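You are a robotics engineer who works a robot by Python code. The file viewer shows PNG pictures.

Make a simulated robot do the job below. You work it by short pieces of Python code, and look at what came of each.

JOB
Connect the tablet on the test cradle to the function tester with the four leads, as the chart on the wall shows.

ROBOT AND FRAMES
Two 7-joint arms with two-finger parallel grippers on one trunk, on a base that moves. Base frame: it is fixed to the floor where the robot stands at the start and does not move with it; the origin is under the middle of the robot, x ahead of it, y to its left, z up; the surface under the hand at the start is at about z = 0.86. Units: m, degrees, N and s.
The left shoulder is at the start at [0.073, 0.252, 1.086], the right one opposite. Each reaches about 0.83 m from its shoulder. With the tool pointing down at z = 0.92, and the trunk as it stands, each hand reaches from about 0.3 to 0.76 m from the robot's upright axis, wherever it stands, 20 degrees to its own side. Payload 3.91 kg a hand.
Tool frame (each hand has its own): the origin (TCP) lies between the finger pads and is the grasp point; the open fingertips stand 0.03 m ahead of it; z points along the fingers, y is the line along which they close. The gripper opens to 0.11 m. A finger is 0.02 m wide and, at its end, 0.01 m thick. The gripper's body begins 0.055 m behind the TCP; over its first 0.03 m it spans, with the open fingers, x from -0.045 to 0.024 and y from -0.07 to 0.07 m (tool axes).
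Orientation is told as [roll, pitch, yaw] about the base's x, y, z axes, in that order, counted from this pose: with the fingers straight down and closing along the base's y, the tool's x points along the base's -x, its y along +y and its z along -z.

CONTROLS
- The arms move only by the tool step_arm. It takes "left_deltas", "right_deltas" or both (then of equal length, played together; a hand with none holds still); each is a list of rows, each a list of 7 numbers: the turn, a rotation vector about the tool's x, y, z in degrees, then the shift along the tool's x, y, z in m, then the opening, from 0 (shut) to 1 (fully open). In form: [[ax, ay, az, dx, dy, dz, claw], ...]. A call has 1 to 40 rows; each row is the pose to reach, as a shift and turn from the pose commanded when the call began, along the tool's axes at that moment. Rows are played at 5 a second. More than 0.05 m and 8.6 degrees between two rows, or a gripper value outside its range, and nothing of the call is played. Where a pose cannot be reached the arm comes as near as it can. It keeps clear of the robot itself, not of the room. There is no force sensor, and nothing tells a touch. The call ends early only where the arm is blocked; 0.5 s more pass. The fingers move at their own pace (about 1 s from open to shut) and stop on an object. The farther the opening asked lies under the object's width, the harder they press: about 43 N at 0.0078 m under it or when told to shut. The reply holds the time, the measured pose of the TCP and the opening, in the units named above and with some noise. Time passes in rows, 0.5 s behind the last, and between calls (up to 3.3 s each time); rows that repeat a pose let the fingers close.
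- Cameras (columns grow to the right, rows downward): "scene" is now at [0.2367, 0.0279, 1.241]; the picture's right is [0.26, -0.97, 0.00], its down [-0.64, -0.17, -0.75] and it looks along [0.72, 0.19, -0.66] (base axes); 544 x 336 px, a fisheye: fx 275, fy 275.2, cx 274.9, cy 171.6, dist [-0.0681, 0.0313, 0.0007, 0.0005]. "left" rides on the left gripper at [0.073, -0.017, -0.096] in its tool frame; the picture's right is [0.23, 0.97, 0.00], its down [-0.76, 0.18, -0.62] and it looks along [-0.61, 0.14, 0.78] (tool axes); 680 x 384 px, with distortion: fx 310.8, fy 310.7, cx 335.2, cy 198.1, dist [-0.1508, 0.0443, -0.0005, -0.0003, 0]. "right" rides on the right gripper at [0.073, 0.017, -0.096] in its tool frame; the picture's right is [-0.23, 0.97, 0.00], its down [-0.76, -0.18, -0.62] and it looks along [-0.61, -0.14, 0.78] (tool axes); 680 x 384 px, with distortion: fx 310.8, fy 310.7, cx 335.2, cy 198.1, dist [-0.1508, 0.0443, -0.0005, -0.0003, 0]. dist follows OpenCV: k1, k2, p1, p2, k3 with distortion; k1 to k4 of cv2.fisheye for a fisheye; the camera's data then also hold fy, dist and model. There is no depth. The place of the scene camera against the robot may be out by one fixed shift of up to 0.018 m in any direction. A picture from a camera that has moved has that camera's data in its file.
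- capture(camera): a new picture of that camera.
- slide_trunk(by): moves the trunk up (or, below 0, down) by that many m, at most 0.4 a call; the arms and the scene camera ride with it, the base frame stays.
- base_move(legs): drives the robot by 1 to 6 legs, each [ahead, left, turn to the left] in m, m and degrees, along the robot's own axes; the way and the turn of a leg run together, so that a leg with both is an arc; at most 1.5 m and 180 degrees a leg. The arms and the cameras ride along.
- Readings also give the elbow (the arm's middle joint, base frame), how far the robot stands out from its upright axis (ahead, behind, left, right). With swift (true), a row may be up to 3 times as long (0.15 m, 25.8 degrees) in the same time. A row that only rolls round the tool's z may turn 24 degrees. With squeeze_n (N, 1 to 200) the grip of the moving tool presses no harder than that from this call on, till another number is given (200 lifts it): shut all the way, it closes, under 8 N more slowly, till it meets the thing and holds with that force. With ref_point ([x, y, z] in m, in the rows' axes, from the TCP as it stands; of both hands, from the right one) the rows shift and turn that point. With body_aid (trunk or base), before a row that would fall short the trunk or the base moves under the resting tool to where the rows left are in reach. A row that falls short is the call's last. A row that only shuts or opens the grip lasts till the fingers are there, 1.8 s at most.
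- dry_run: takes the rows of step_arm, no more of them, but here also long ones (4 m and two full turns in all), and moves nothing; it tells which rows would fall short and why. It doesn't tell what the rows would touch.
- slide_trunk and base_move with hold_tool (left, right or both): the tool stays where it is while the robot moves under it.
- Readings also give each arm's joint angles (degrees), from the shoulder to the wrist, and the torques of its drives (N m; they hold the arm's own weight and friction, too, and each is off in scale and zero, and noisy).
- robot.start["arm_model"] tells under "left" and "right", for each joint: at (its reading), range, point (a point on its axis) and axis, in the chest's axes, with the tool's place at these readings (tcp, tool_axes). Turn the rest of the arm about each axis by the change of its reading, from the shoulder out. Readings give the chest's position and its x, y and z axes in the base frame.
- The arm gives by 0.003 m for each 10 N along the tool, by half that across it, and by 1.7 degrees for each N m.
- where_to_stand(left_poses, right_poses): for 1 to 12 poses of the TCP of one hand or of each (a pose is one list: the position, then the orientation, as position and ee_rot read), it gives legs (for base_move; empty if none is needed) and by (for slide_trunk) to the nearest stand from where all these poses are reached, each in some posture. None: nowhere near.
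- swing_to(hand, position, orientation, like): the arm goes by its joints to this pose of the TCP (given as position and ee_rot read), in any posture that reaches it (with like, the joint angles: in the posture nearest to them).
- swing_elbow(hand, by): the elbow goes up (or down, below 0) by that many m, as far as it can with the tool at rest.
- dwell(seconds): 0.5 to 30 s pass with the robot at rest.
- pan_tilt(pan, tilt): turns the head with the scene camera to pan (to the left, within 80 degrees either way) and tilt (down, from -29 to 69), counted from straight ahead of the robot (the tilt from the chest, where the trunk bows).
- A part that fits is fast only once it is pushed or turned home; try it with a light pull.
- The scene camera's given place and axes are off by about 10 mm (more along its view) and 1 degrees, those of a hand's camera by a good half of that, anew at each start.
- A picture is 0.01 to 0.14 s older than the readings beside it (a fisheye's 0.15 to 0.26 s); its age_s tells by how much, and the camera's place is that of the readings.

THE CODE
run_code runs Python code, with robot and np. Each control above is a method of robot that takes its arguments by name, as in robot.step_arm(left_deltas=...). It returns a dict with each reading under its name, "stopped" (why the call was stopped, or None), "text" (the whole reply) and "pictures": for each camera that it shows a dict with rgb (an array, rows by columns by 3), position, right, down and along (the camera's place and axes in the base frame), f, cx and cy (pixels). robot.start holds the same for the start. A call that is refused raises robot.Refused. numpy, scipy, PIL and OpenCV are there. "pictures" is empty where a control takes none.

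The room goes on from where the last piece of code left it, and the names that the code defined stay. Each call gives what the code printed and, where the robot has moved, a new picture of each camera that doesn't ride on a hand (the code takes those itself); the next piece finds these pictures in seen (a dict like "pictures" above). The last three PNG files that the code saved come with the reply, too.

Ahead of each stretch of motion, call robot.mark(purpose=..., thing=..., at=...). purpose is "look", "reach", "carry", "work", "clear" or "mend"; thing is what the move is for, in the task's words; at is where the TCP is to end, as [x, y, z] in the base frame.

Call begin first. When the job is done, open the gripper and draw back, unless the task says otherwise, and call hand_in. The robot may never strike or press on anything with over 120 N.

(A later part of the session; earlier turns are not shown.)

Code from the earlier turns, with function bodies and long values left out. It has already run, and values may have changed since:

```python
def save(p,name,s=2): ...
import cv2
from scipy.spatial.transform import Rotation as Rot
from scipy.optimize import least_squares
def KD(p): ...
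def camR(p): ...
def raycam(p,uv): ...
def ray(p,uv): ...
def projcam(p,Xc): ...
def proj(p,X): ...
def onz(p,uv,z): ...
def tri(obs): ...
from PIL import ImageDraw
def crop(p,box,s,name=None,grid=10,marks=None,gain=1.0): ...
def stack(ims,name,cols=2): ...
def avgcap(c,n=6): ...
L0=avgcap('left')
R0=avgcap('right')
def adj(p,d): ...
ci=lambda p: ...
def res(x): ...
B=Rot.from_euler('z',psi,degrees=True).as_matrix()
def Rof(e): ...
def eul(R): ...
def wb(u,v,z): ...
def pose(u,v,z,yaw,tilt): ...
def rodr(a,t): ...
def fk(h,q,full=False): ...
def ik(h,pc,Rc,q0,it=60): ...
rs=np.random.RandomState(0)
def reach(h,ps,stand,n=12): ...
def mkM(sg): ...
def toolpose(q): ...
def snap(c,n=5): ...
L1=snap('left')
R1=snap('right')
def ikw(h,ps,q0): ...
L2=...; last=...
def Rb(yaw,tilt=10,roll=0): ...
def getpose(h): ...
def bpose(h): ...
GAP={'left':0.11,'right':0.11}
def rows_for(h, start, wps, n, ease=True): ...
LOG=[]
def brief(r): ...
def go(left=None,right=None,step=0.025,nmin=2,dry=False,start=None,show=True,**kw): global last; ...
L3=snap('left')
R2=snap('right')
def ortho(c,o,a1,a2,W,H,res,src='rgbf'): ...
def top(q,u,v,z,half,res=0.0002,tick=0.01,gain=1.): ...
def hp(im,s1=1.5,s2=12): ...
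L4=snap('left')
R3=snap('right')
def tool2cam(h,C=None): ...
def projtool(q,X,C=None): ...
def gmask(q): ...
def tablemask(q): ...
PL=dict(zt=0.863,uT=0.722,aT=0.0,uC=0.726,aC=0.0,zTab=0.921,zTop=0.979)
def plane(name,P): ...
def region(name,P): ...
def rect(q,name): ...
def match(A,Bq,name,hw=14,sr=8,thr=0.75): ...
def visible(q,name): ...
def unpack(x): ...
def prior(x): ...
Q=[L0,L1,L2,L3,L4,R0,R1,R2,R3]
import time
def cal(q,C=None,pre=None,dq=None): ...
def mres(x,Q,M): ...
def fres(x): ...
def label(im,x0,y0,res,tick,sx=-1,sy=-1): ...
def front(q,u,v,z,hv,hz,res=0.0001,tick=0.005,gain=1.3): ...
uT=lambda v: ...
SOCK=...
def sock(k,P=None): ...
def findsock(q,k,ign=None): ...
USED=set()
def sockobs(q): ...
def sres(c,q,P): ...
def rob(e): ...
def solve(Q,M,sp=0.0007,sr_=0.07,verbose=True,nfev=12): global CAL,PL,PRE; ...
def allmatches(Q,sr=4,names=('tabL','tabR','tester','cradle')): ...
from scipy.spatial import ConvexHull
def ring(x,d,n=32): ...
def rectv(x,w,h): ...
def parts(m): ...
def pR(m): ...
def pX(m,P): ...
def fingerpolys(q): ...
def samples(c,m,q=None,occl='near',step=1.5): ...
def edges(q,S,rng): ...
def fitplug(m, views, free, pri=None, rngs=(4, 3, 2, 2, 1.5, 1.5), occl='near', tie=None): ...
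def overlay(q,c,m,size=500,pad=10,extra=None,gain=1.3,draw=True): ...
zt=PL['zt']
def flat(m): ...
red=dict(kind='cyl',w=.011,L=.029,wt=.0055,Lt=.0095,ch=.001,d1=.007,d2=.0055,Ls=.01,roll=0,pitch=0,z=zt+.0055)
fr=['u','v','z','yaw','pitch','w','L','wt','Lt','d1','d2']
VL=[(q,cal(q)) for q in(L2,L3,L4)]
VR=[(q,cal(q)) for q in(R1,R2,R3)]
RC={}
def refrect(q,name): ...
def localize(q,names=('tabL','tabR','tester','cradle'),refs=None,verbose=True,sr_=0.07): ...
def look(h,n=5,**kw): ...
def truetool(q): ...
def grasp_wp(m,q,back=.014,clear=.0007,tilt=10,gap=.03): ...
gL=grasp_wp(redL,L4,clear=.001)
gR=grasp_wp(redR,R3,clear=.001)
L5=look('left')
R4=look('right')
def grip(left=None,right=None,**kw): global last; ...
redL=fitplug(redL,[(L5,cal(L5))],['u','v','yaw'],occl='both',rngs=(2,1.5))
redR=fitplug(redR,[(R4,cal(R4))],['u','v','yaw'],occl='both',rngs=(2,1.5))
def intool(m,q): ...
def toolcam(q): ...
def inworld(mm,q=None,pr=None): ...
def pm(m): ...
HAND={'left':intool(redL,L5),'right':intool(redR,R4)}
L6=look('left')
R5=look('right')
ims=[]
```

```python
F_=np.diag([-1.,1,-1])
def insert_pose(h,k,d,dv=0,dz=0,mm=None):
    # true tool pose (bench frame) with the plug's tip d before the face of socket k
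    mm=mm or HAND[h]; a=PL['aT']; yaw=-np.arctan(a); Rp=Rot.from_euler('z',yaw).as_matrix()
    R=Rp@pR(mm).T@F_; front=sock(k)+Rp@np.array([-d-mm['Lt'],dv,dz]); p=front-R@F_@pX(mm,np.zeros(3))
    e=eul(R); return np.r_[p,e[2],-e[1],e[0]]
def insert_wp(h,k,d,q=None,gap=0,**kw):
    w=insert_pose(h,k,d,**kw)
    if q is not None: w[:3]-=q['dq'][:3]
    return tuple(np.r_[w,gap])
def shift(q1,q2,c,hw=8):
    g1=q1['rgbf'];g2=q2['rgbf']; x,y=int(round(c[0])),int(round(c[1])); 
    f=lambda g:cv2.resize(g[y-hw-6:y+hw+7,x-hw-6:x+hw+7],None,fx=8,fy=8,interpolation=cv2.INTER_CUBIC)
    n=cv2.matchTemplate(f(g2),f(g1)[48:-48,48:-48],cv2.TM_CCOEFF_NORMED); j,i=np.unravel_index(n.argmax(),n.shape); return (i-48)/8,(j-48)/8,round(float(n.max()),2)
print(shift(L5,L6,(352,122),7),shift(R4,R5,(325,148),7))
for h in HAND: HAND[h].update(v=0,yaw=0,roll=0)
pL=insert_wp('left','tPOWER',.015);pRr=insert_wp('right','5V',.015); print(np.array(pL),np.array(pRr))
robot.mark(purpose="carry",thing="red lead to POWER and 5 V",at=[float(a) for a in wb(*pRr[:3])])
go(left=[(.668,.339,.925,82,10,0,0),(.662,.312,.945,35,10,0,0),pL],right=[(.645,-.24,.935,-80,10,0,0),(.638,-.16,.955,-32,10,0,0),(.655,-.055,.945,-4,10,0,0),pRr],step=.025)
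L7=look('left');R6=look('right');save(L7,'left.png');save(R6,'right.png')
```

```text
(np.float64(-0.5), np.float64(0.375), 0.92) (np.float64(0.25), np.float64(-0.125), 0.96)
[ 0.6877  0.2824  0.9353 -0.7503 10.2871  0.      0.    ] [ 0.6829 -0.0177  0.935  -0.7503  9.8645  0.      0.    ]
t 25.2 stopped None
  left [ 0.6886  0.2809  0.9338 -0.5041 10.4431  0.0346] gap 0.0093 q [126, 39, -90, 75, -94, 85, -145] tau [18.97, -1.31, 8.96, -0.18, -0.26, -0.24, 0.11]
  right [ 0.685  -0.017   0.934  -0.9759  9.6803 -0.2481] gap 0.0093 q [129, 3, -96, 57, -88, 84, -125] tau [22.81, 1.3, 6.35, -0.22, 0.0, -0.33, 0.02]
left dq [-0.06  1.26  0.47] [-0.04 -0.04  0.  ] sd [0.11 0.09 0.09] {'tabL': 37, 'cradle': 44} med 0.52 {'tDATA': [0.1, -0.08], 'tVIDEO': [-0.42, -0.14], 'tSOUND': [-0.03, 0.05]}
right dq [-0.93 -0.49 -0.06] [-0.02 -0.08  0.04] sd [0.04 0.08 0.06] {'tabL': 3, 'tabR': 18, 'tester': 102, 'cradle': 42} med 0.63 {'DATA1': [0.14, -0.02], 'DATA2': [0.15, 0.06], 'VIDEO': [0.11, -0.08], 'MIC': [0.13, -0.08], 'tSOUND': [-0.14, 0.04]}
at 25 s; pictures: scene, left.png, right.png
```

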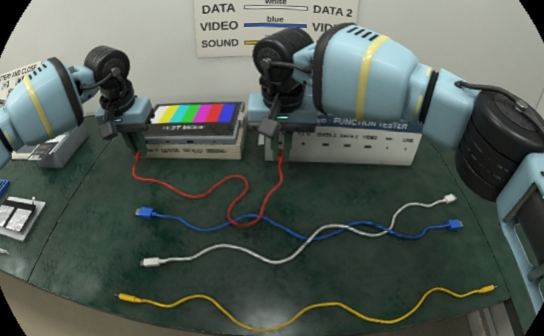

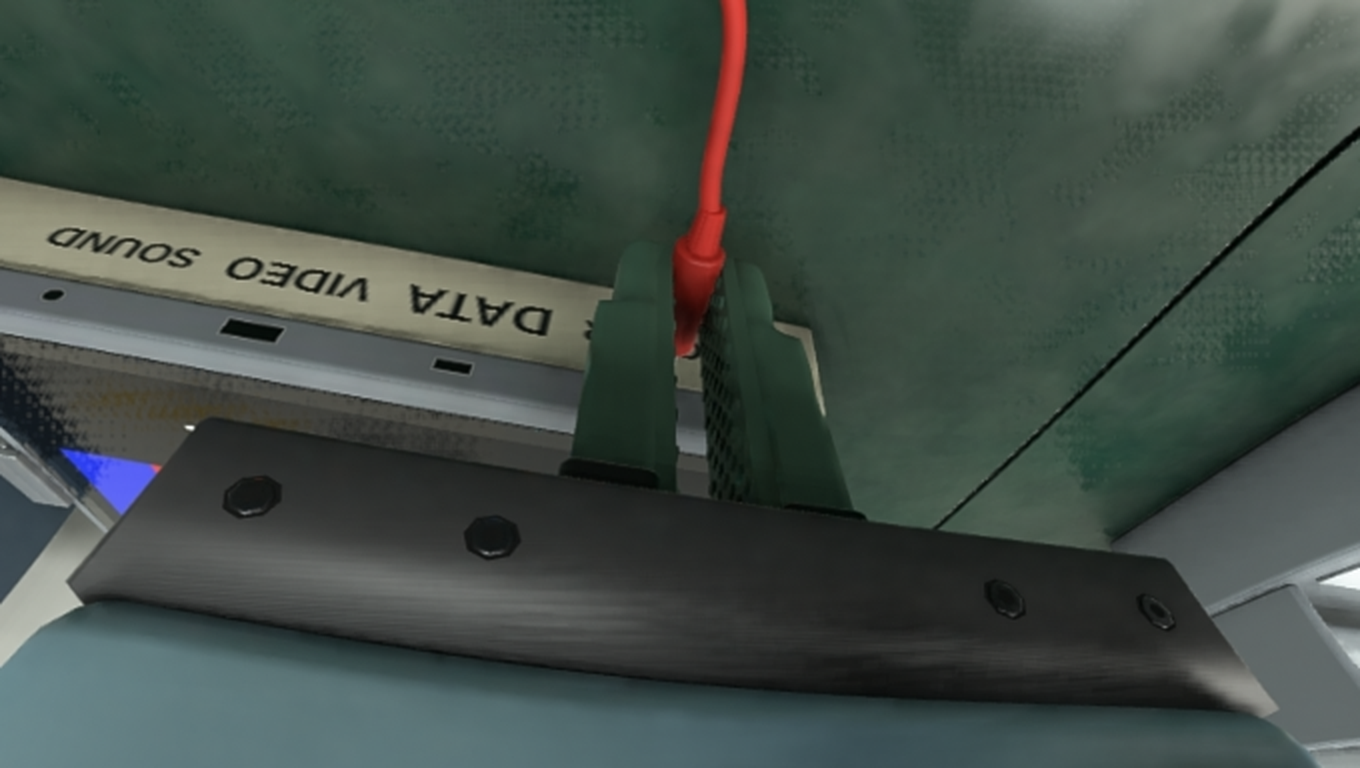

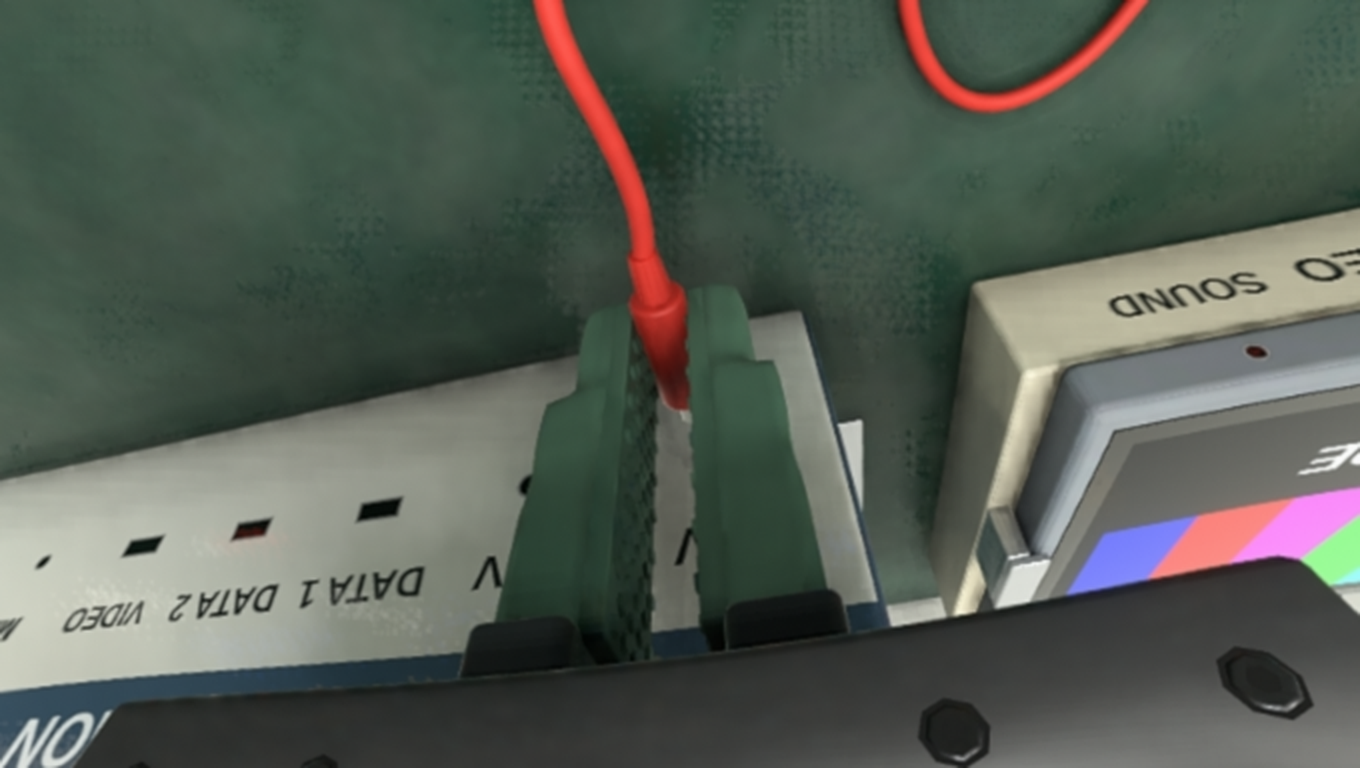

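```python
Q+= [L5,R4,L7,R6]
for q in Q: sockobs(q)
t0=time.time(); M=allmatches(Q); so=solve(Q,M); RC.clear(); print(time.time()-t0)
for q in Q: print(q['hand'],(q['dq'][:3]*1000).round(2),np.degrees(q['dq'][3:]).round(2),{k:(e*.15).round(2).tolist() for k,e in zip(q['so'],sres(cal(q),q,PL))})
def holeuv(q,k):
    _,w,h=SOCK[k]; P=ring(0,w) if w==h else rectv(0,w,h)[[0,1,3,2]]; return proj(cal(q),P+sock(k))
def status(q,k,mm=None):
    m=inworld(mm or HAND[q['hand']],q); tip=pX(m,np.array([m['Lt'],0,0])); Rp=Rot.from_euler('z',-np.arctan(PL['aT'])).as_matrix()
    e=Rp.T@(tip-sock(k)); print(q['hand'],k,'tip-socket (in,left,up) mm',(e*1000).round(2),'yaw,pitch,roll',(pm(m)[3:]+[np.degrees(PL['aT']),0,0]).round(2)); return e
flat(redL);flat(redR)
redL=fitplug(redL,[(L5,cal(L5))],['u','v','yaw'],occl='both',rngs=(2,1.5)); redR=fitplug(redR,[(R4,cal(R4))],['u','v','yaw'],occl='both',rngs=(2,1.5))
HAND={'left':intool(redL,L5),'right':intool(redR,R4)}
ims=[]
for q,k,q0 in((L7,'tPOWER',L6),(R6,'5V',R5)):
    h=q['hand']; print(pm(HAND[h])); HAND[h].update(v=0,yaw=0,roll=0)
    fitplug(HAND[h],[(q0,toolcam(q0))],['u','v','yaw'],rngs=(2,1.5)); fitplug(HAND[h],[(q,toolcam(q))],['u','v','yaw'],rngs=(2,1.5))
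    status(q,k); ims.append(overlay(q,toolcam(q),HAND[h],800,extra=[holeuv(q,k)]))
print(shift(L6,L7,(352,122),7),shift(R5,R6,(325,148),7))
stack(ims,'a.png',2)
```

```text
n 1303 median 0.43205951781413715 cost 148.2096163432625
left [-5.2343 -2.7292 -1.4833] [-0.3224  0.1118  0.4652]
right [-3.9431 -0.2921 15.081 ] [ 0.2266 -0.1838  0.3714]
pre [ 0.0003 -0.0002 -0.0002] {'zt': 0.8589, 'uT': 0.7251, 'aT': 0.0129, 'uC': 0.734, 'aC': 0.0138, 'zTab': 0.9192, 'fw': 0.0098, 'fo': 0.001, 'v5V': -0.0182, 'v12V': -0.0653, 'vDATA1': -0.1124, 'vDATA2': -0.1595, 'vVIDEO': -0.2066, 'vMIC': -0.2537, 'vLINE': -0.3009, 'vtPOWER': 0.2818, 'vtDATA': 0.2279, 'vtVIDEO': 0.1739, 'vtSOUND': 0.1198, 'zT': 0.909, 'zF': 0.9092, 'uF': 0.7296}
19.84887933731079
left [0.63 0.19 0.88] [ 0.02 -0.05 -0.02] {}
left [-0.19 -0.12  0.47] [-0.03  0.03 -0.  ] {}
left [ 0.11 -1.05 -0.7 ] [-0.03  0.01 -0.  ] {'tPOWER': [-0.01, 0.02], 'tSOUND': [0.06, 0.08]}
left [ 0.11 -0.11 -0.04] [-0.01 -0.   -0.04] {'tDATA': [0.03, 0.02]}
left [ 0.35 -0.57  0.19] [-0.02 -0.01  0.08] {}
right [-0.63 -0.19  0.32] [ 0.03 -0.01  0.05] {}
right [ 0.3   0.66 -0.15] [-0.03  0.04 -0.02] {'5V': [-0.0, -0.01], '12V': [0.01, 0.07], 'DATA1': [-0.01, 0.03], 'DATA2': [-0.04, 0.04], 'VIDEO': [-0.02, 0.07]}
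right [ 0.92  0.01 -0.51] [ 0.   -0.   -0.01] {'DATA1': [-0.08, 0.07], 'DATA2': [-0.04, 0.08], 'VIDEO': [-0.06, -0.03], 'MIC': [-0.05, -0.04], 'LINE': [-0.05, -0.01]}
right [-0.45  0.76 -0.04] [ 0.02 -0.04 -0.04] {'MIC': [0.1, 0.01], 'LINE': [0.03, -0.02]}
left [ 0.   -0.12 -0.49] [0.02 0.   0.06] {}
right [-0.67 -0.08 -0.65] [ 0.    0.01 -0.02] {'MIC': [-0.03, 0.03]}
left [0.17 1.1  0.58] [-0.01 -0.01 -0.  ] {'tDATA': [-0.03, -0.06], 'tVIDEO': [0.01, -0.03], 'tSOUND': [-0.05, 0.06]}
right [-0.65 -0.5   0.13] [-0.01 -0.06  0.05] {'DATA1': [0.09, 0.02], 'DATA2': [0.09, 0.08], 'VIDEO': [0.05, -0.07], 'MIC': [0.08, -0.08], 'tSOUND': [-0.02, 0.0]}
{'u': '670.30±0.07', 'v': '359.66±0.16', 'yaw': '87.58±0.19'} rms 0.42
{'u': '645.73±0.06', 'v': '-270.52±0.13', 'yaw': '-92.21±0.18'} rms 0.37
[ 13.65   0.1  -29.24   0.2   10.28   0.11]
{'u': '14.19±0.17', 'v': '-0.12±0.10', 'yaw': '-0.40±0.25'} rms 0.38
{'u': '14.35±0.19', 'v': '0.16±0.16', 'yaw': '0.22±0.37'} rms 0.42
left tPOWER tip-socket (in,left,up) mm [-13.92  -0.2   -0.99] yaw,pitch,roll [ 0.24 -0.17  0.02]
[ 14.59  -0.15 -29.12  -0.31   9.86   0.02]
{'u': '14.86±0.13', 'v': '-0.07±0.09', 'yaw': '-0.15±0.24'} rms 0.41
{'u': '14.54±0.19', 'v': '-0.05±0.12', 'yaw': '-0.59±0.26'} rms 0.46
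right 5V tip-socket (in,left,up) mm [-13.96  -0.08  -1.15] yaw,pitch,roll [-0.23  0.12 -0.26]
(np.float64(0.25), np.float64(-0.125), 0.96) (np.float64(2.625), np.float64(-0.625), 0.91)
at 25 s; pictures: a.png
```

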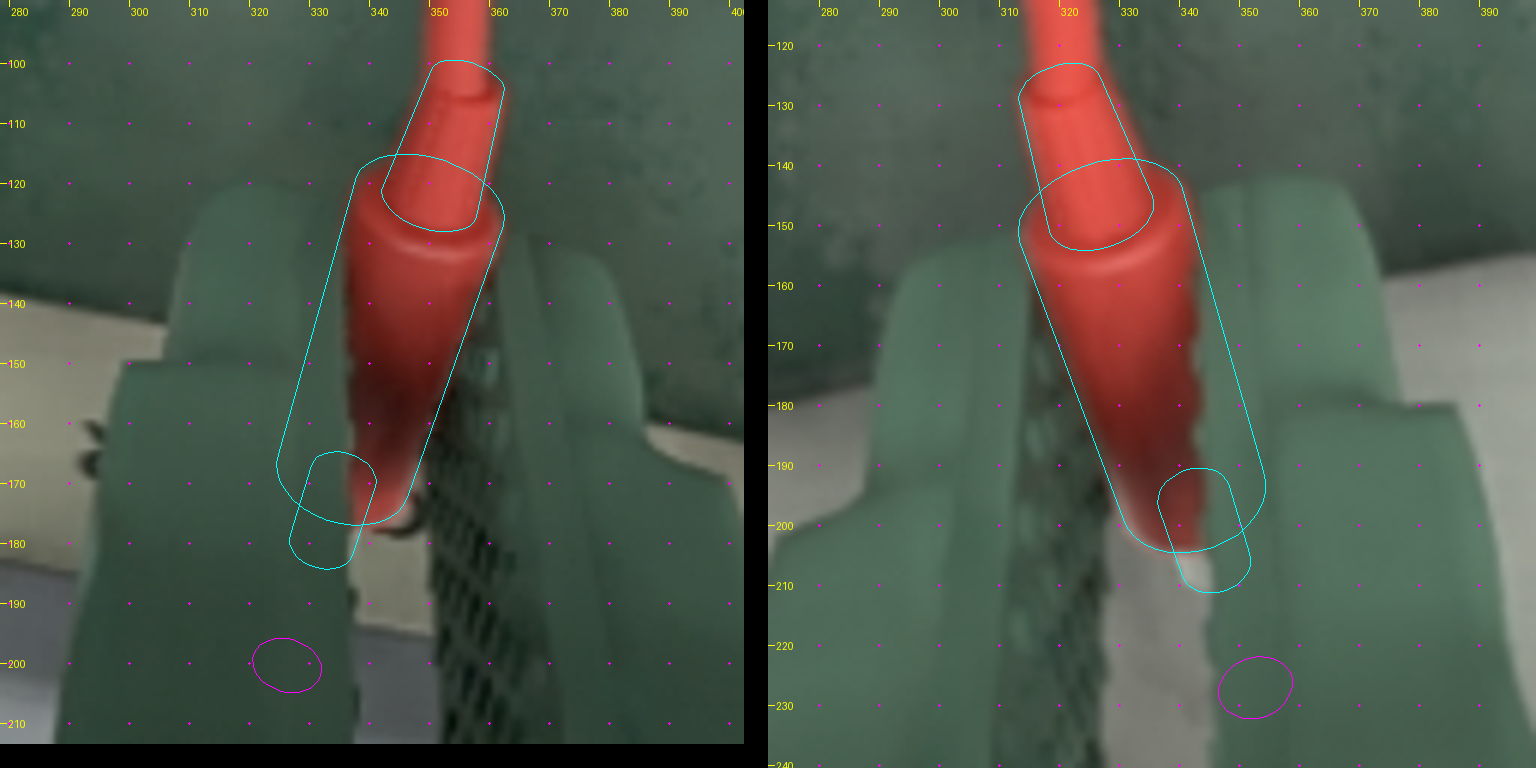

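```python
HAND['left']['u']=.0139; HAND['right']['u']=.0146
go(left=[insert_wp('left','tPOWER',.002,L7)],right=[insert_wp('right','5V',.002,R6)],step=.004)
L8=look('left');R7=look('right'); status(L8,'tPOWER');status(R7,'5V')
stack([overlay(q,toolcam(q),HAND[q['hand']],800,extra=[holeuv(q,k)]) for q,k in((L8,'tPOWER'),(R7,'5V'))],'a.png',2)
```

```text
t 26.1 stopped None
  left [ 0.7002  0.2816  0.9357 -1.0385 10.3529  0.0596] gap 0.0093 q [125, 37, -90, 70, -93, 85, -148] tau [19.61, -0.92, 8.51, 0.0, -0.23, -0.22, 0.1]
  right [ 0.6951 -0.0188  0.9363 -0.9123 10.1492  0.2777] gap 0.0093 q [128, 2, -96, 53, -88, 83, -128] tau [21.57, 1.1, 6.06, -0.68, 0.07, -0.22, 0.0]
left dq [0.07 1.03 0.1 ] [-0.04 -0.02  0.02] sd [0.1  0.07 0.07] {'tabL': 55, 'cradle': 91} med 0.34 {'tDATA': [-0.03, -0.04], 'tVIDEO': [0.02, -0.01]}
right dq [-0.13  0.38 -0.57] [ 0.03 -0.04 -0.1 ] sd [0.04 0.07 0.04] {'tabL': 5, 'tabR': 36, 'tester': 123, 'cradle': 90} med 0.44 {'DATA1': [0.1, 0.04], 'DATA2': [0.12, 0.08], 'VIDEO': [0.06, -0.06], 'tSOUND': [0.03, 0.03]}
left tPOWER tip-socket (in,left,up) mm [-2.23  0.38  0.39] yaw,pitch,roll [-0.26 -0.09  0.02]
right 5V tip-socket (in,left,up) mm [-3.07 -0.61  0.65] yaw,pitch,roll [-0.22 -0.33  0.31]
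at 26 s; pictures: scene, a.png
```

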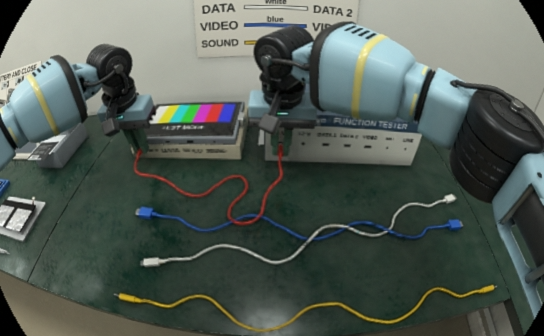

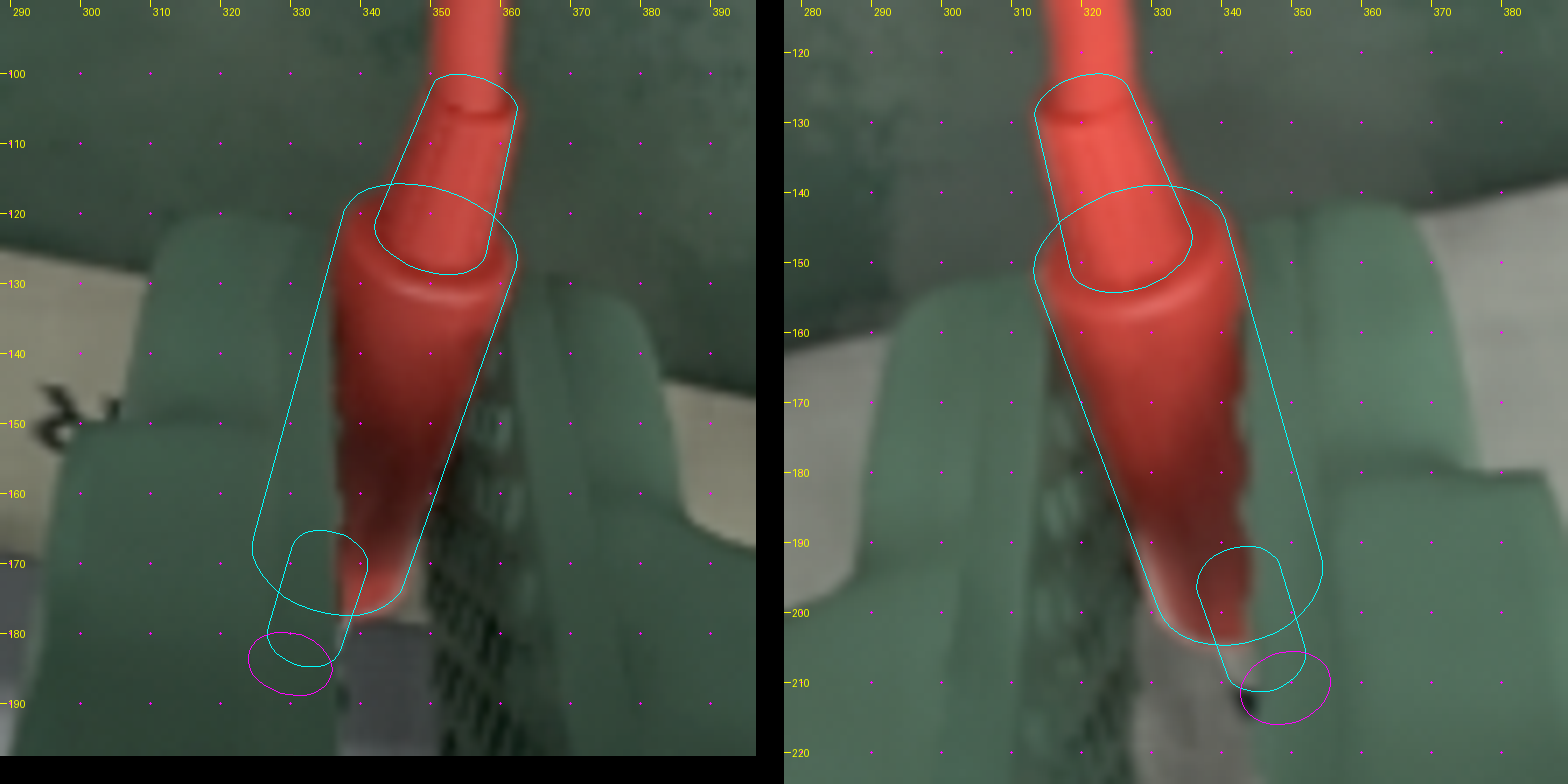

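```python
robot.mark(purpose="work",thing="red plugs into POWER and 5 V",at=[float(a) for a in wb(*insert_wp('right','5V',-.0093,R7)[:3])])
def keepang(w,h):
    b=bpose(h); w=list(w); return tuple(w)
go(left=[insert_wp('left','tPOWER',.001,L8),insert_wp('left','tPOWER',-.0035,L8)],right=[insert_wp('right','5V',.001,R7),insert_wp('right','5V',-.0035,R7)],step=.0015)
L9=look('left');R8=look('right'); status(L9,'tPOWER');status(R8,'5V')
stack([overlay(q,toolcam(q),HAND[q['hand']],800,extra=[holeuv(q,k)]) for q,k in((L9,'tPOWER'),(R8,'5V'))],'a.png',2)
```

```text
t 27.6 stopped None
  left [ 0.7051  0.2819  0.9357 -0.336  10.0229 -0.2054] gap 0.0093 q [125, 36, -89, 68, -93, 85, -148] tau [20.72, -1.29, 9.35, -0.22, -0.28, -0.76, 0.08]
  right [ 0.7017 -0.018   0.9351 -0.5854  9.5294 -0.3978] gap 0.0093 q [128, 0, -96, 48, -88, 84, -131] tau [23.84, 0.57, 6.12, -0.69, -0.27, -1.29, 0.05]
code16:13: RuntimeWarning: overflow encountered in cast
  Xc=(X.reshape(-1,3)-c['position'])@camR(c); uv=projcam(c,Xc).astype(np.float32)
left dq [-0.41  0.24 -0.71] [ 0.01  0.   -0.01] sd [0.1  0.07 0.08] {'tabL': 49, 'cradle': 87} med 0.30 {'tDATA': [-0.01, -0.06], 'tVIDEO': [0.0, 0.03]}
right dq [-0.61  0.3  -0.37] [ 0.02 -0.03  0.05] sd [0.03 0.07 0.04] {'tabL': 3, 'tabR': 26, 'tester': 121, 'cradle': 81} med 0.42 {'DATA1': [0.11, 0.07], 'DATA2': [0.16, 0.05], 'VIDEO': [0.1, -0.09], 'tSOUND': [0.02, 0.07]}
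left tPOWER tip-socket (in,left,up) mm [ 2.07  0.14 -0.58] yaw,pitch,roll [ 0.36  0.26 -0.19]
right 5V tip-socket (in,left,up) mm [ 2.72  0.06 -0.62] yaw,pitch,roll [ 0.14  0.3  -0.37]
at 28 s; pictures: scene, a.png
```

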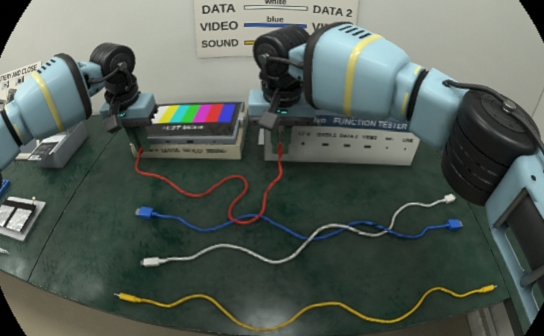

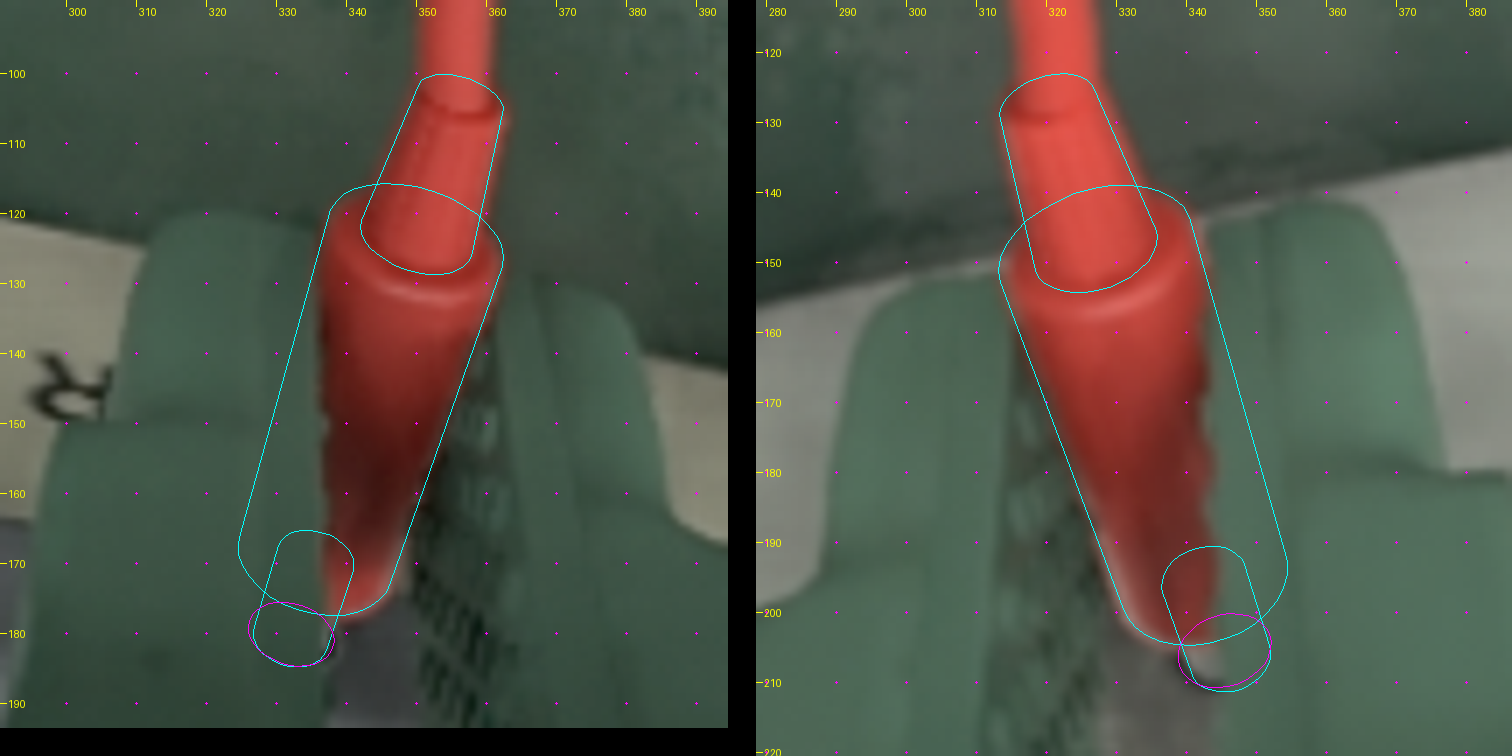

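```python
import warnings; warnings.filterwarnings('ignore')
def nudge(left=None,right=None,n=None,step=.002,gap=None,**kw):
    # shift of the commanded pose in socket axes (in,left,up); a list of shifts is played in turn
    global last
    Rp=Rot.from_euler('z',-np.arctan(PL['aT'])).as_matrix(); W={h:np.atleast_2d(w) for h,w in(('left',left),('right',right)) if w is not None}; a={}
    K={h:np.r_[np.zeros((1,3)),w] for h,w in W.items()}; ns=np.max([np.ceil(np.linalg.norm(np.diff(k,axis=0),axis=1)/step) for k in K.values()],0).clip(1).astype(int)
    for h,k in K.items():
        R=B.T@getpose(h)[1]; P=np.concatenate([np.linspace(k[i],k[i+1],m+1)[1:] for i,m in enumerate(ns)])
        g=GAP[h] if gap is None else gap
        a[h+'_deltas']=[[0,0,0]+[float(x) for x in R.T@Rp@p]+[g/.11] for p in P]; GAP[h]=g
    r=robot.step_arm(**a,**kw); last=r; LOG.append(r); brief(r); return r
nudge(left=[.0072+.0025,0,.0003],right=[.0066+.0025,0,.0003])
L10=look('left');R9=look('right'); status(L10,'tPOWER');status(R9,'5V')
for q in(L10,R9): fitplug(HAND[q['hand']],[(q,toolcam(q))],['u','v','yaw'],rngs=(3,2,1.5))
stack([overlay(q,toolcam(q),HAND[q['hand']],800,extra=[holeuv(q,k)]) for q,k in((L10,'tPOWER'),(R9,'5V'))],'a.png',2)
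```

```text
t 28.9 stopped None
  left [ 0.7109  0.2839  0.9359 -0.3016  9.3768 -0.2318] gap 0.0093 q [125, 34, -89, 64, -93, 86, -150] tau [23.39, -1.48, 10.07, -0.89, -1.1, -2.32, 0.09]
  right [ 0.7081 -0.0184  0.935  -0.3162  8.9683 -0.3598] gap 0.0093 q [128, -2, -96, 44, -88, 85, -134] tau [26.2, 1.89, 5.87, -1.62, -1.38, -2.23, 0.0]
left dq [ 0.91 -1.72 -0.62] [-0.1  -0.04 -0.02] sd [0.1  0.07 0.08] {'tabL': 43, 'cradle': 82} med 0.30 {'tDATA': [0.06, -0.03], 'tVIDEO': [-0.03, -0.0]}
right dq [-0.9   0.33  0.09] [ 0.01 -0.06 -0.04] sd [0.03 0.07 0.04] {'tabR': 21, 'tester': 120, 'cradle': 75} med 0.39 {'DATA1': [0.1, 0.05], 'DATA2': [0.08, 0.04], 'VIDEO': [-0.04, -0.1], 'tSOUND': [-0.0, 0.12]}
left tPOWER tip-socket (in,left,up) mm [ 8.91  0.2  -0.58] yaw,pitch,roll [ 0.37  0.87 -0.33]
right 5V tip-socket (in,left,up) mm [ 8.59 -0.06 -0.6 ] yaw,pitch,roll [ 0.32  0.84 -0.34]
{'u': '14.25±0.17', 'v': '0.14±0.12', 'yaw': '0.10±0.30'} rms 0.35
{'u': '15.03±0.15', 'v': '-0.28±0.09', 'yaw': '-1.12±0.24'} rms 0.38
at 29 s; pictures: scene, a.png
```

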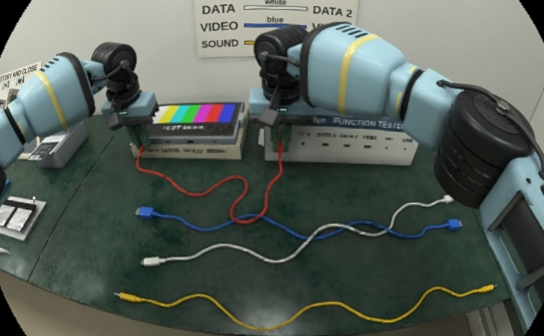

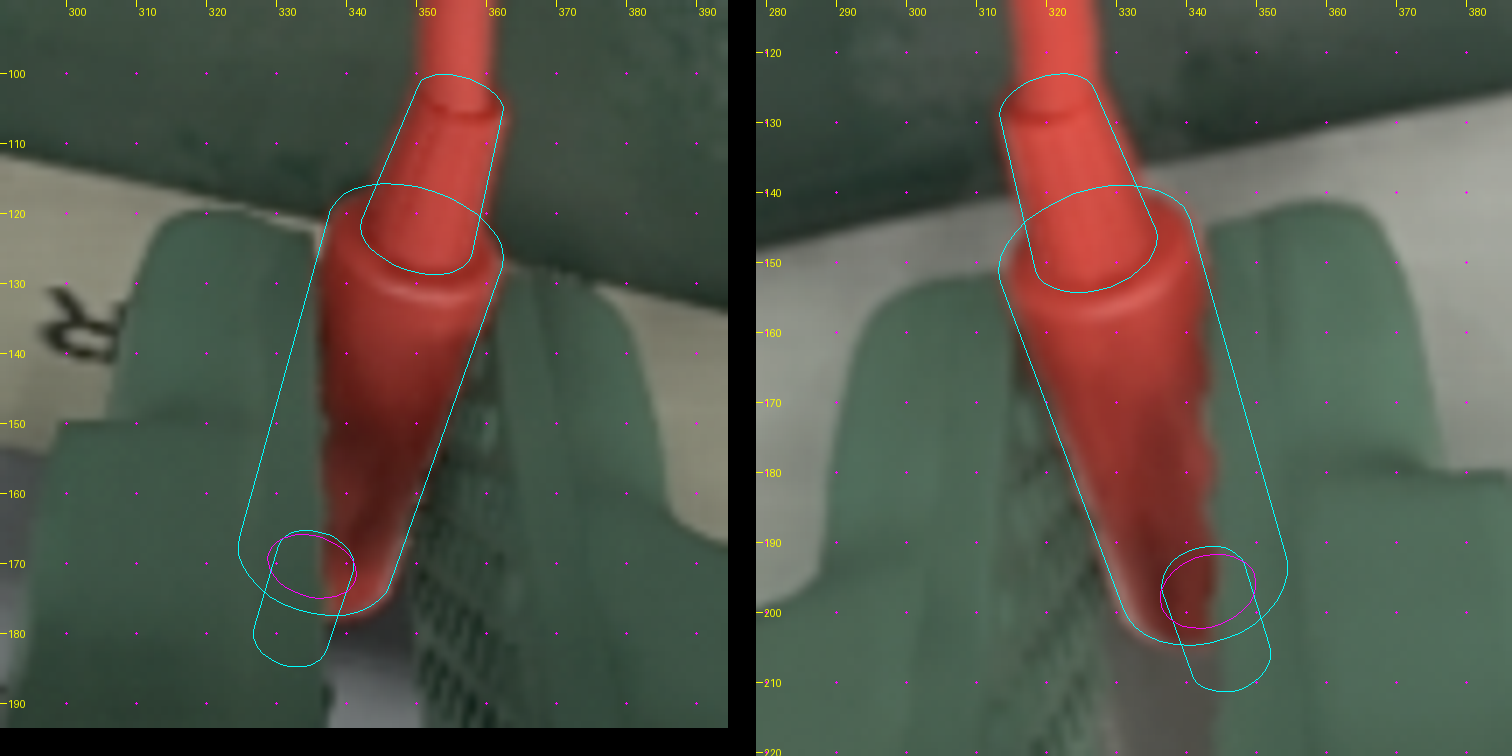

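```python
def force(h,r,r0):
    # wrench estimate from the change of joint torques, force applied by the plug, bench axes
    q=np.array(r[h+'_joint angles']); Cp=np.array(r['chest position']); CR=np.array(r['chest axes']).T
    p,R,J,P=fk(h,q,True); tip=p+R@np.array([-.02,0,.03]); A=J[3:].T; Jv=np.cross(A,tip-P)
    dt=np.array(r[h+'_joint torques'])-np.array(r0[h+'_joint torques']); w=1/np.array([.8,.8,.4,.4,.08,.08,.08])
    F=np.linalg.lstsq(Jv*w[:,None],dt*w,rcond=None)[0]; return (CR@F)@B
FREE=LOG[-3]
for r in LOG[-2:]: print([force(h,r,FREE).round(1) for h in('left','right')])
r=nudge(left=[.003,0,0],right=[.003,0,0]); print([force(h,r,FREE).round(1) for h in('left','right')])
L11=look('left');R10=look('right'); status(L11,'tPOWER');status(R10,'5V')
for q in(L11,R10): fitplug(HAND[q['hand']],[(q,toolcam(q))],['u','v','yaw'],rngs=(3,2,1.5))
```

```text
[array([ 2. , -1. ,  1.3]), array([4.3, 2.6, 0.8])]
[array([10. , -1.2,  2.2]), array([10.6,  2.1,  2.5])]
t 29.6 stopped None
  left [ 0.7132  0.2806  0.9351 -0.1051  9.2407 -0.2221] gap 0.0093 q [125, 34, -89, 64, -93, 86, -151] tau [24.25, -2.98, 10.65, -1.15, -1.14, -3.14, 0.06]
  right [ 0.708  -0.0181  0.9358 -0.4211  8.8315 -0.4923] gap 0.0093 q [128, -2, -96, 42, -88, 85, -134] tau [26.46, 1.04, 5.55, -2.34, -1.58, -2.84, -0.08]
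[array([13.4, -2.8,  2.3]), array([13.6,  3.2,  1.6])]
left dq [-0.41  1.48  0.17] [-0.01 -0.01 -0.11] sd [0.1  0.06 0.08] {'tabL': 42, 'cradle': 82} med 0.35 {'tDATA': [0.01, -0.02], 'tVIDEO': [0.03, 0.01]}
right dq [ 0.42  0.2  -0.69] [ 0.05 -0.06  0.03] sd [0.04 0.07 0.04] {'tabL': 1, 'tabR': 18, 'tester': 120, 'cradle': 74} med 0.39 {'DATA1': [0.13, 0.08], 'DATA2': [0.13, 0.07], 'VIDEO': [0.04, -0.07], 'tSOUND': [0.01, 0.18]}
left tPOWER tip-socket (in,left,up) mm [ 9.79  0.18 -0.68] yaw,pitch,roll [ 0.48  1.03 -0.23]
right 5V tip-socket (in,left,up) mm [ 9.71 -0.03 -0.61] yaw,pitch,roll [ 0.27  0.97 -0.44]
{'u': '14.25±0.16', 'v': '0.14±0.12', 'yaw': '0.11±0.30'} rms 0.34
{'u': '15.04±0.16', 'v': '-0.26±0.09', 'yaw': '-1.04±0.26'} rms 0.38
at 30 s; pictures: scene
```

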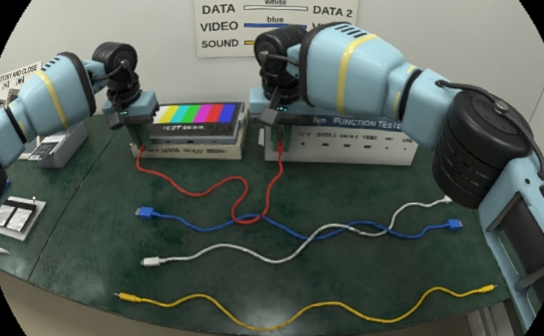

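```python
r=nudge(left=[.003,0,0],right=[.003,0,0]); print([force(h,r,FREE).round(1) for h in('left','right')])
L12=look('left');R11=look('right'); status(L12,'tPOWER');status(R11,'5V')
for q in(L12,R11): fitplug(HAND[q['hand']],[(q,toolcam(q))],['u','v','yaw'],rngs=(3,2,1.5))
for r in LOG[-5:]: print(r['chest position'],r['chest axes'][0],r['robot x, y, heading'])
```

```text
t 30.2 stopped None
  left [ 0.7121  0.2831  0.9346 -0.3792  8.6274 -0.101 ] gap 0.0093 q [125, 33, -89, 62, -92, 86, -152] tau [25.85, -2.55, 11.62, -2.43, -1.94, -4.56, 0.03]
  right [ 0.7081 -0.0177  0.9358 -0.3528  8.4546 -0.5282] gap 0.0093 q [128, -3, -96, 40, -87, 85, -136] tau [27.45, 2.52, 6.2, -3.11, -2.42, -3.95, -0.07]
[array([20.9, -2.4,  3.1]), array([19.7,  3.8,  2.8])]
left dq [ 1.06 -1.02  0.82] [-0.12 -0.07 -0.04] sd [0.1  0.07 0.08] {'tabL': 42, 'cradle': 83} med 0.35 {'tDATA': [0.05, -0.08], 'tVIDEO': [-0.02, -0.07]}
right dq [ 0.45 -0.25 -0.58] [ 0.01 -0.08 -0.01] sd [0.03 0.07 0.04] {'tabR': 25, 'tester': 120, 'cradle': 74} med 0.45 {'DATA1': [0.18, 0.07], 'DATA2': [0.14, 0.08], 'VIDEO': [0.01, -0.06], 'tSOUND': [0.03, 0.17]}
left tPOWER tip-socket (in,left,up) mm [ 9.88  0.15 -0.79] yaw,pitch,roll [ 0.3   1.59 -0.22]
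right 5V tip-socket (in,left,up) mm [ 9.71 -0.05 -0.64] yaw,pitch,roll [ 0.29  1.33 -0.51]
{'u': '14.18±0.18', 'v': '0.14±0.12', 'yaw': '0.05±0.30'} rms 0.35
{'u': '15.04±0.15', 'v': '-0.27±0.09', 'yaw': '-1.10±0.24'} rms 0.37
[0.0926, 0.0274, 1.0896] [0.8058, 0.2881, -0.5175] [0.0389, 0.009, 19.6]
[0.0921, 0.0273, 1.0896] [0.806, 0.2881, -0.517] [0.0389, 0.009, 19.6]
[0.092, 0.0263, 1.09] [0.8064, 0.2882, -0.5164] [0.039, 0.009, 19.6]
[0.0904, 0.0254, 1.0909] [0.8067, 0.2885, -0.5157] [0.0388, 0.009, 19.6]
[0.0891, 0.0255, 1.0899] [0.8073, 0.2888, -0.5146] [0.0387, 0.0089, 19.6]
at 30 s; pictures: scene
```

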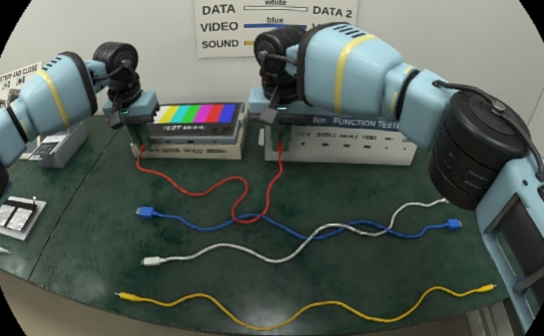

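```python
r=nudge(left=[-.0106,0,0],right=[-.0103,0,0],step=.003); print([force(h,r,FREE).round(1) for h in('left','right')])
L13=look('left');R12=look('right'); status(L13,'tPOWER');status(R12,'5V')
for q in(L13,R12): fitplug(HAND[q['hand']],[(q,toolcam(q))],['u','v','yaw'],rngs=(3,2,1.5))
S4=snap('scene'); save(S4,'scene.png',3)
```

```text
t 31.2 stopped None
  left [ 0.7118  0.2824  0.9345 -0.2459 10.2163 -0.2635] gap 0.0093 q [125, 35, -89, 66, -93, 85, -149] tau [20.37, -2.13, 8.62, 0.97, 0.35, -0.35, 0.08]
  right [ 0.7076 -0.0185  0.9348 -0.4239  9.5627 -0.285 ] gap 0.0093 q [128, -1, -96, 46, -88, 84, -132] tau [24.73, 0.93, 6.01, -0.21, -0.15, -0.84, 0.08]
[array([-1. , -2.5,  0.4]), array([2. , 1.3, 2.4])]
left dq [ 0.58 -0.24  0.41] [ 0.01 -0.03  0.03] sd [0.1  0.06 0.08] {'tabL': 46, 'cradle': 83} med 0.30 {'tDATA': [-0.03, -0.04], 'tVIDEO': [0.02, -0.04]}
right dq [ 0.44  0.43 -0.01] [-0.   -0.03 -0.02] sd [0.03 0.07 0.04] {'tabL': 1, 'tabR': 20, 'tester': 120, 'cradle': 74} med 0.37 {'DATA1': [0.17, 0.05], 'DATA2': [0.13, 0.03], 'VIDEO': [-0.01, -0.1], 'tSOUND': [-0.02, 0.11]}
left tPOWER tip-socket (in,left,up) mm [ 9.81  0.23 -0.56] yaw,pitch,roll [ 0.48  0.04 -0.25]
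right 5V tip-socket (in,left,up) mm [ 9.73 -0.07 -0.53] yaw,pitch,roll [ 0.25  0.27 -0.28]
{'u': '14.18±0.17', 'v': '0.17±0.12', 'yaw': '0.06±0.29'} rms 0.33
{'u': '15.02±0.16', 'v': '-0.26±0.09', 'yaw': '-1.02±0.25'} rms 0.40
at 31 s; pictures: scene, scene.png
```

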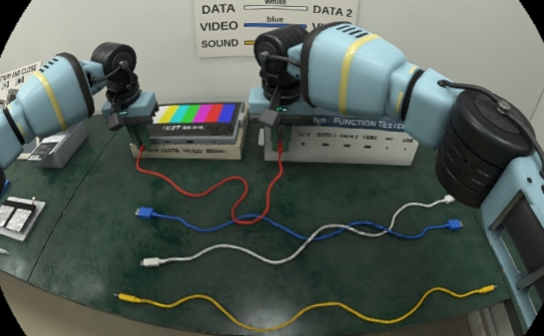

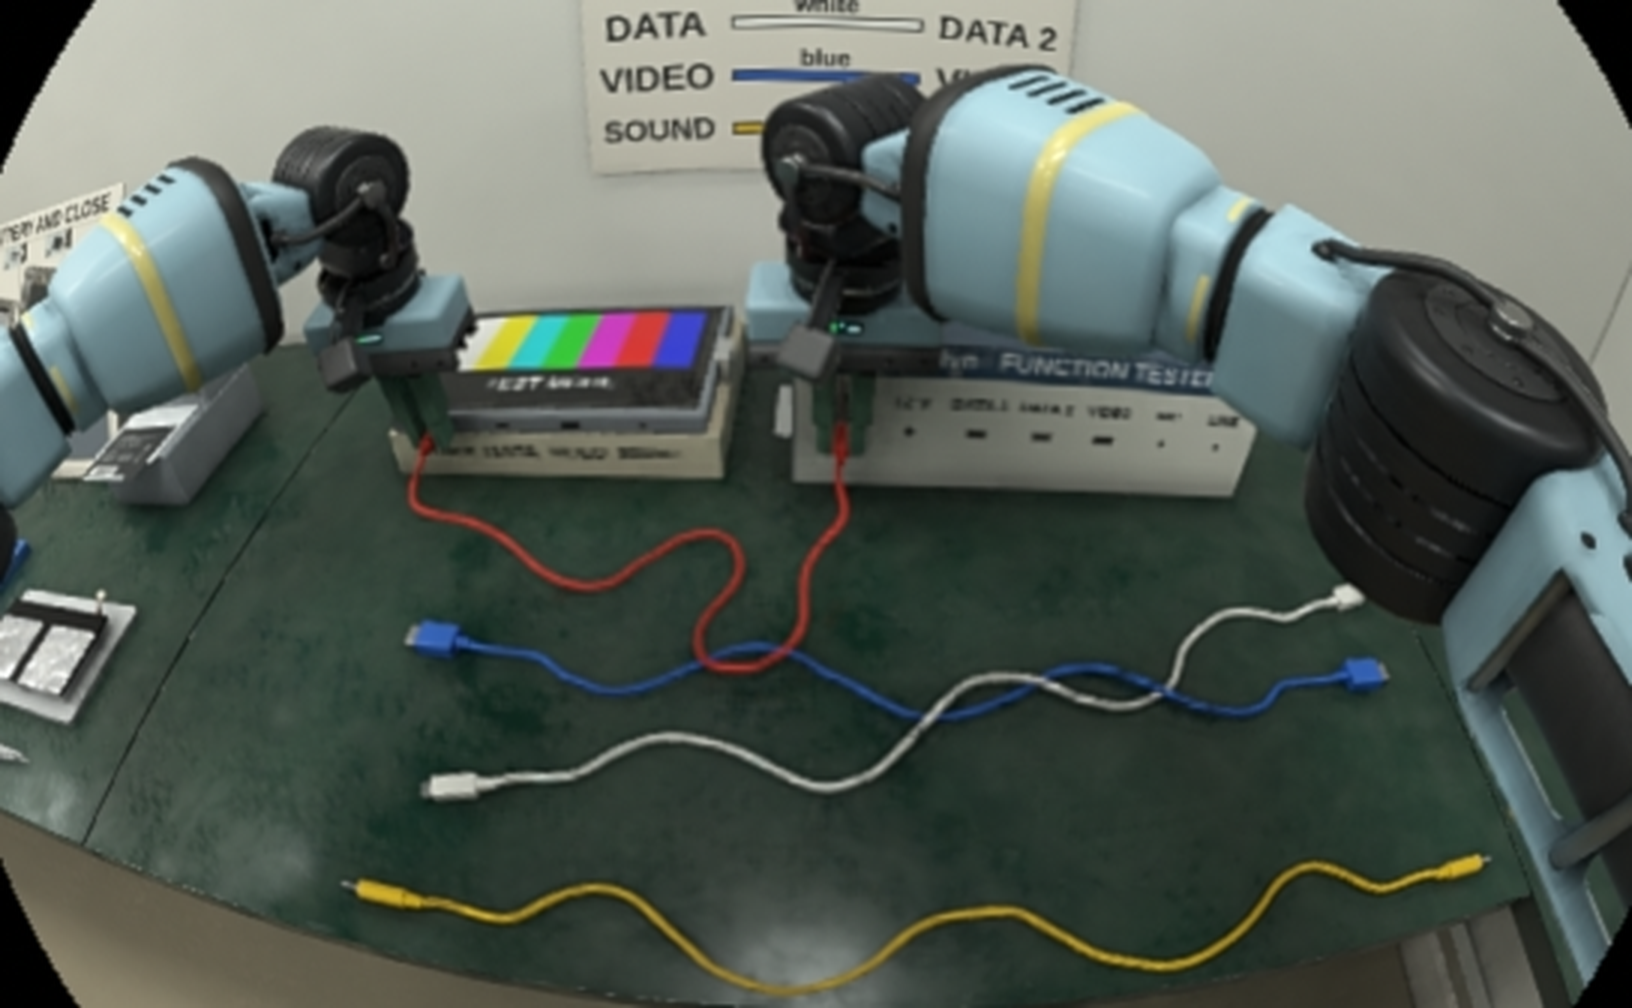

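```python
r=nudge(left=[-.0012,0,0],right=[-.0024,0,0],step=.003); print([force(h,r,FREE).round(1) for h in('left','right')],r['left_elbow'],r['right_elbow'])
L14=look('left');R13=look('right'); status(L14,'tPOWER');status(R13,'5V')
# first estimates of the other plugs from the earlier pictures
stack([top(q,.455,.195,zt+.004,.04) for q in(L0,L1)]+[top(q,.56,.235,zt+.005,.04) for q in(L1,R1)]+[top(q,.613,-.395,zt+.004,.04) for q in(R1,R2)]+[top(q,.535,-.38,zt+.005,.04) for q in(R1,R2)]+[top(q,.388,.225,zt+.005,.04) for q in(L1,)]+[top(q,.38,-.40,zt+.005,.04) for q in(R0,L0)],'a.png',4)
```

```text
t 31.6 stopped None
  left [ 0.7117  0.2829  0.9352 -0.1195 10.4145 -0.1781] gap 0.0093 q [125, 35, -89, 67, -93, 85, -149] tau [19.99, -1.75, 8.73, 1.35, 0.74, 0.47, 0.05]
  right [ 0.7079 -0.0185  0.9349 -0.5947  9.9442 -0.211 ] gap 0.0093 q [128, -1, -96, 47, -88, 84, -132] tau [23.33, -0.37, 6.12, 0.95, 1.12, 0.36, 0.03]
[array([-5.6, -2.1,  1.7]), array([-6. ,  1.1,  2.1])] [0.2384, 0.5242, 1.0988] [0.4947, -0.0618, 1.1161]
left dq [ 0.5  -0.85 -0.32] [-0.04 -0.01 -0.04] sd [0.1  0.07 0.08] {'tabL': 46, 'cradle': 82} med 0.30 {'tDATA': [-0.01, 0.0], 'tVIDEO': [0.07, 0.02]}
right dq [-0.    0.53 -0.25] [-0.07 -0.05  0.04] sd [0.03 0.07 0.03] {'tabL': 1, 'tabR': 22, 'tester': 120, 'cradle': 74} med 0.40 {'DATA1': [0.16, 0.07], 'DATA2': [0.16, 0.05], 'VIDEO': [0.03, -0.07], 'tSOUND': [-0.02, 0.05]}
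left tPOWER tip-socket (in,left,up) mm [ 9.72  0.23 -0.47] yaw,pitch,roll [ 0.55 -0.14 -0.22]
right 5V tip-socket (in,left,up) mm [ 9.68 -0.07 -0.5 ] yaw,pitch,roll [ 0.15 -0.13 -0.28]
at 32 s; pictures: scene, a.png
```

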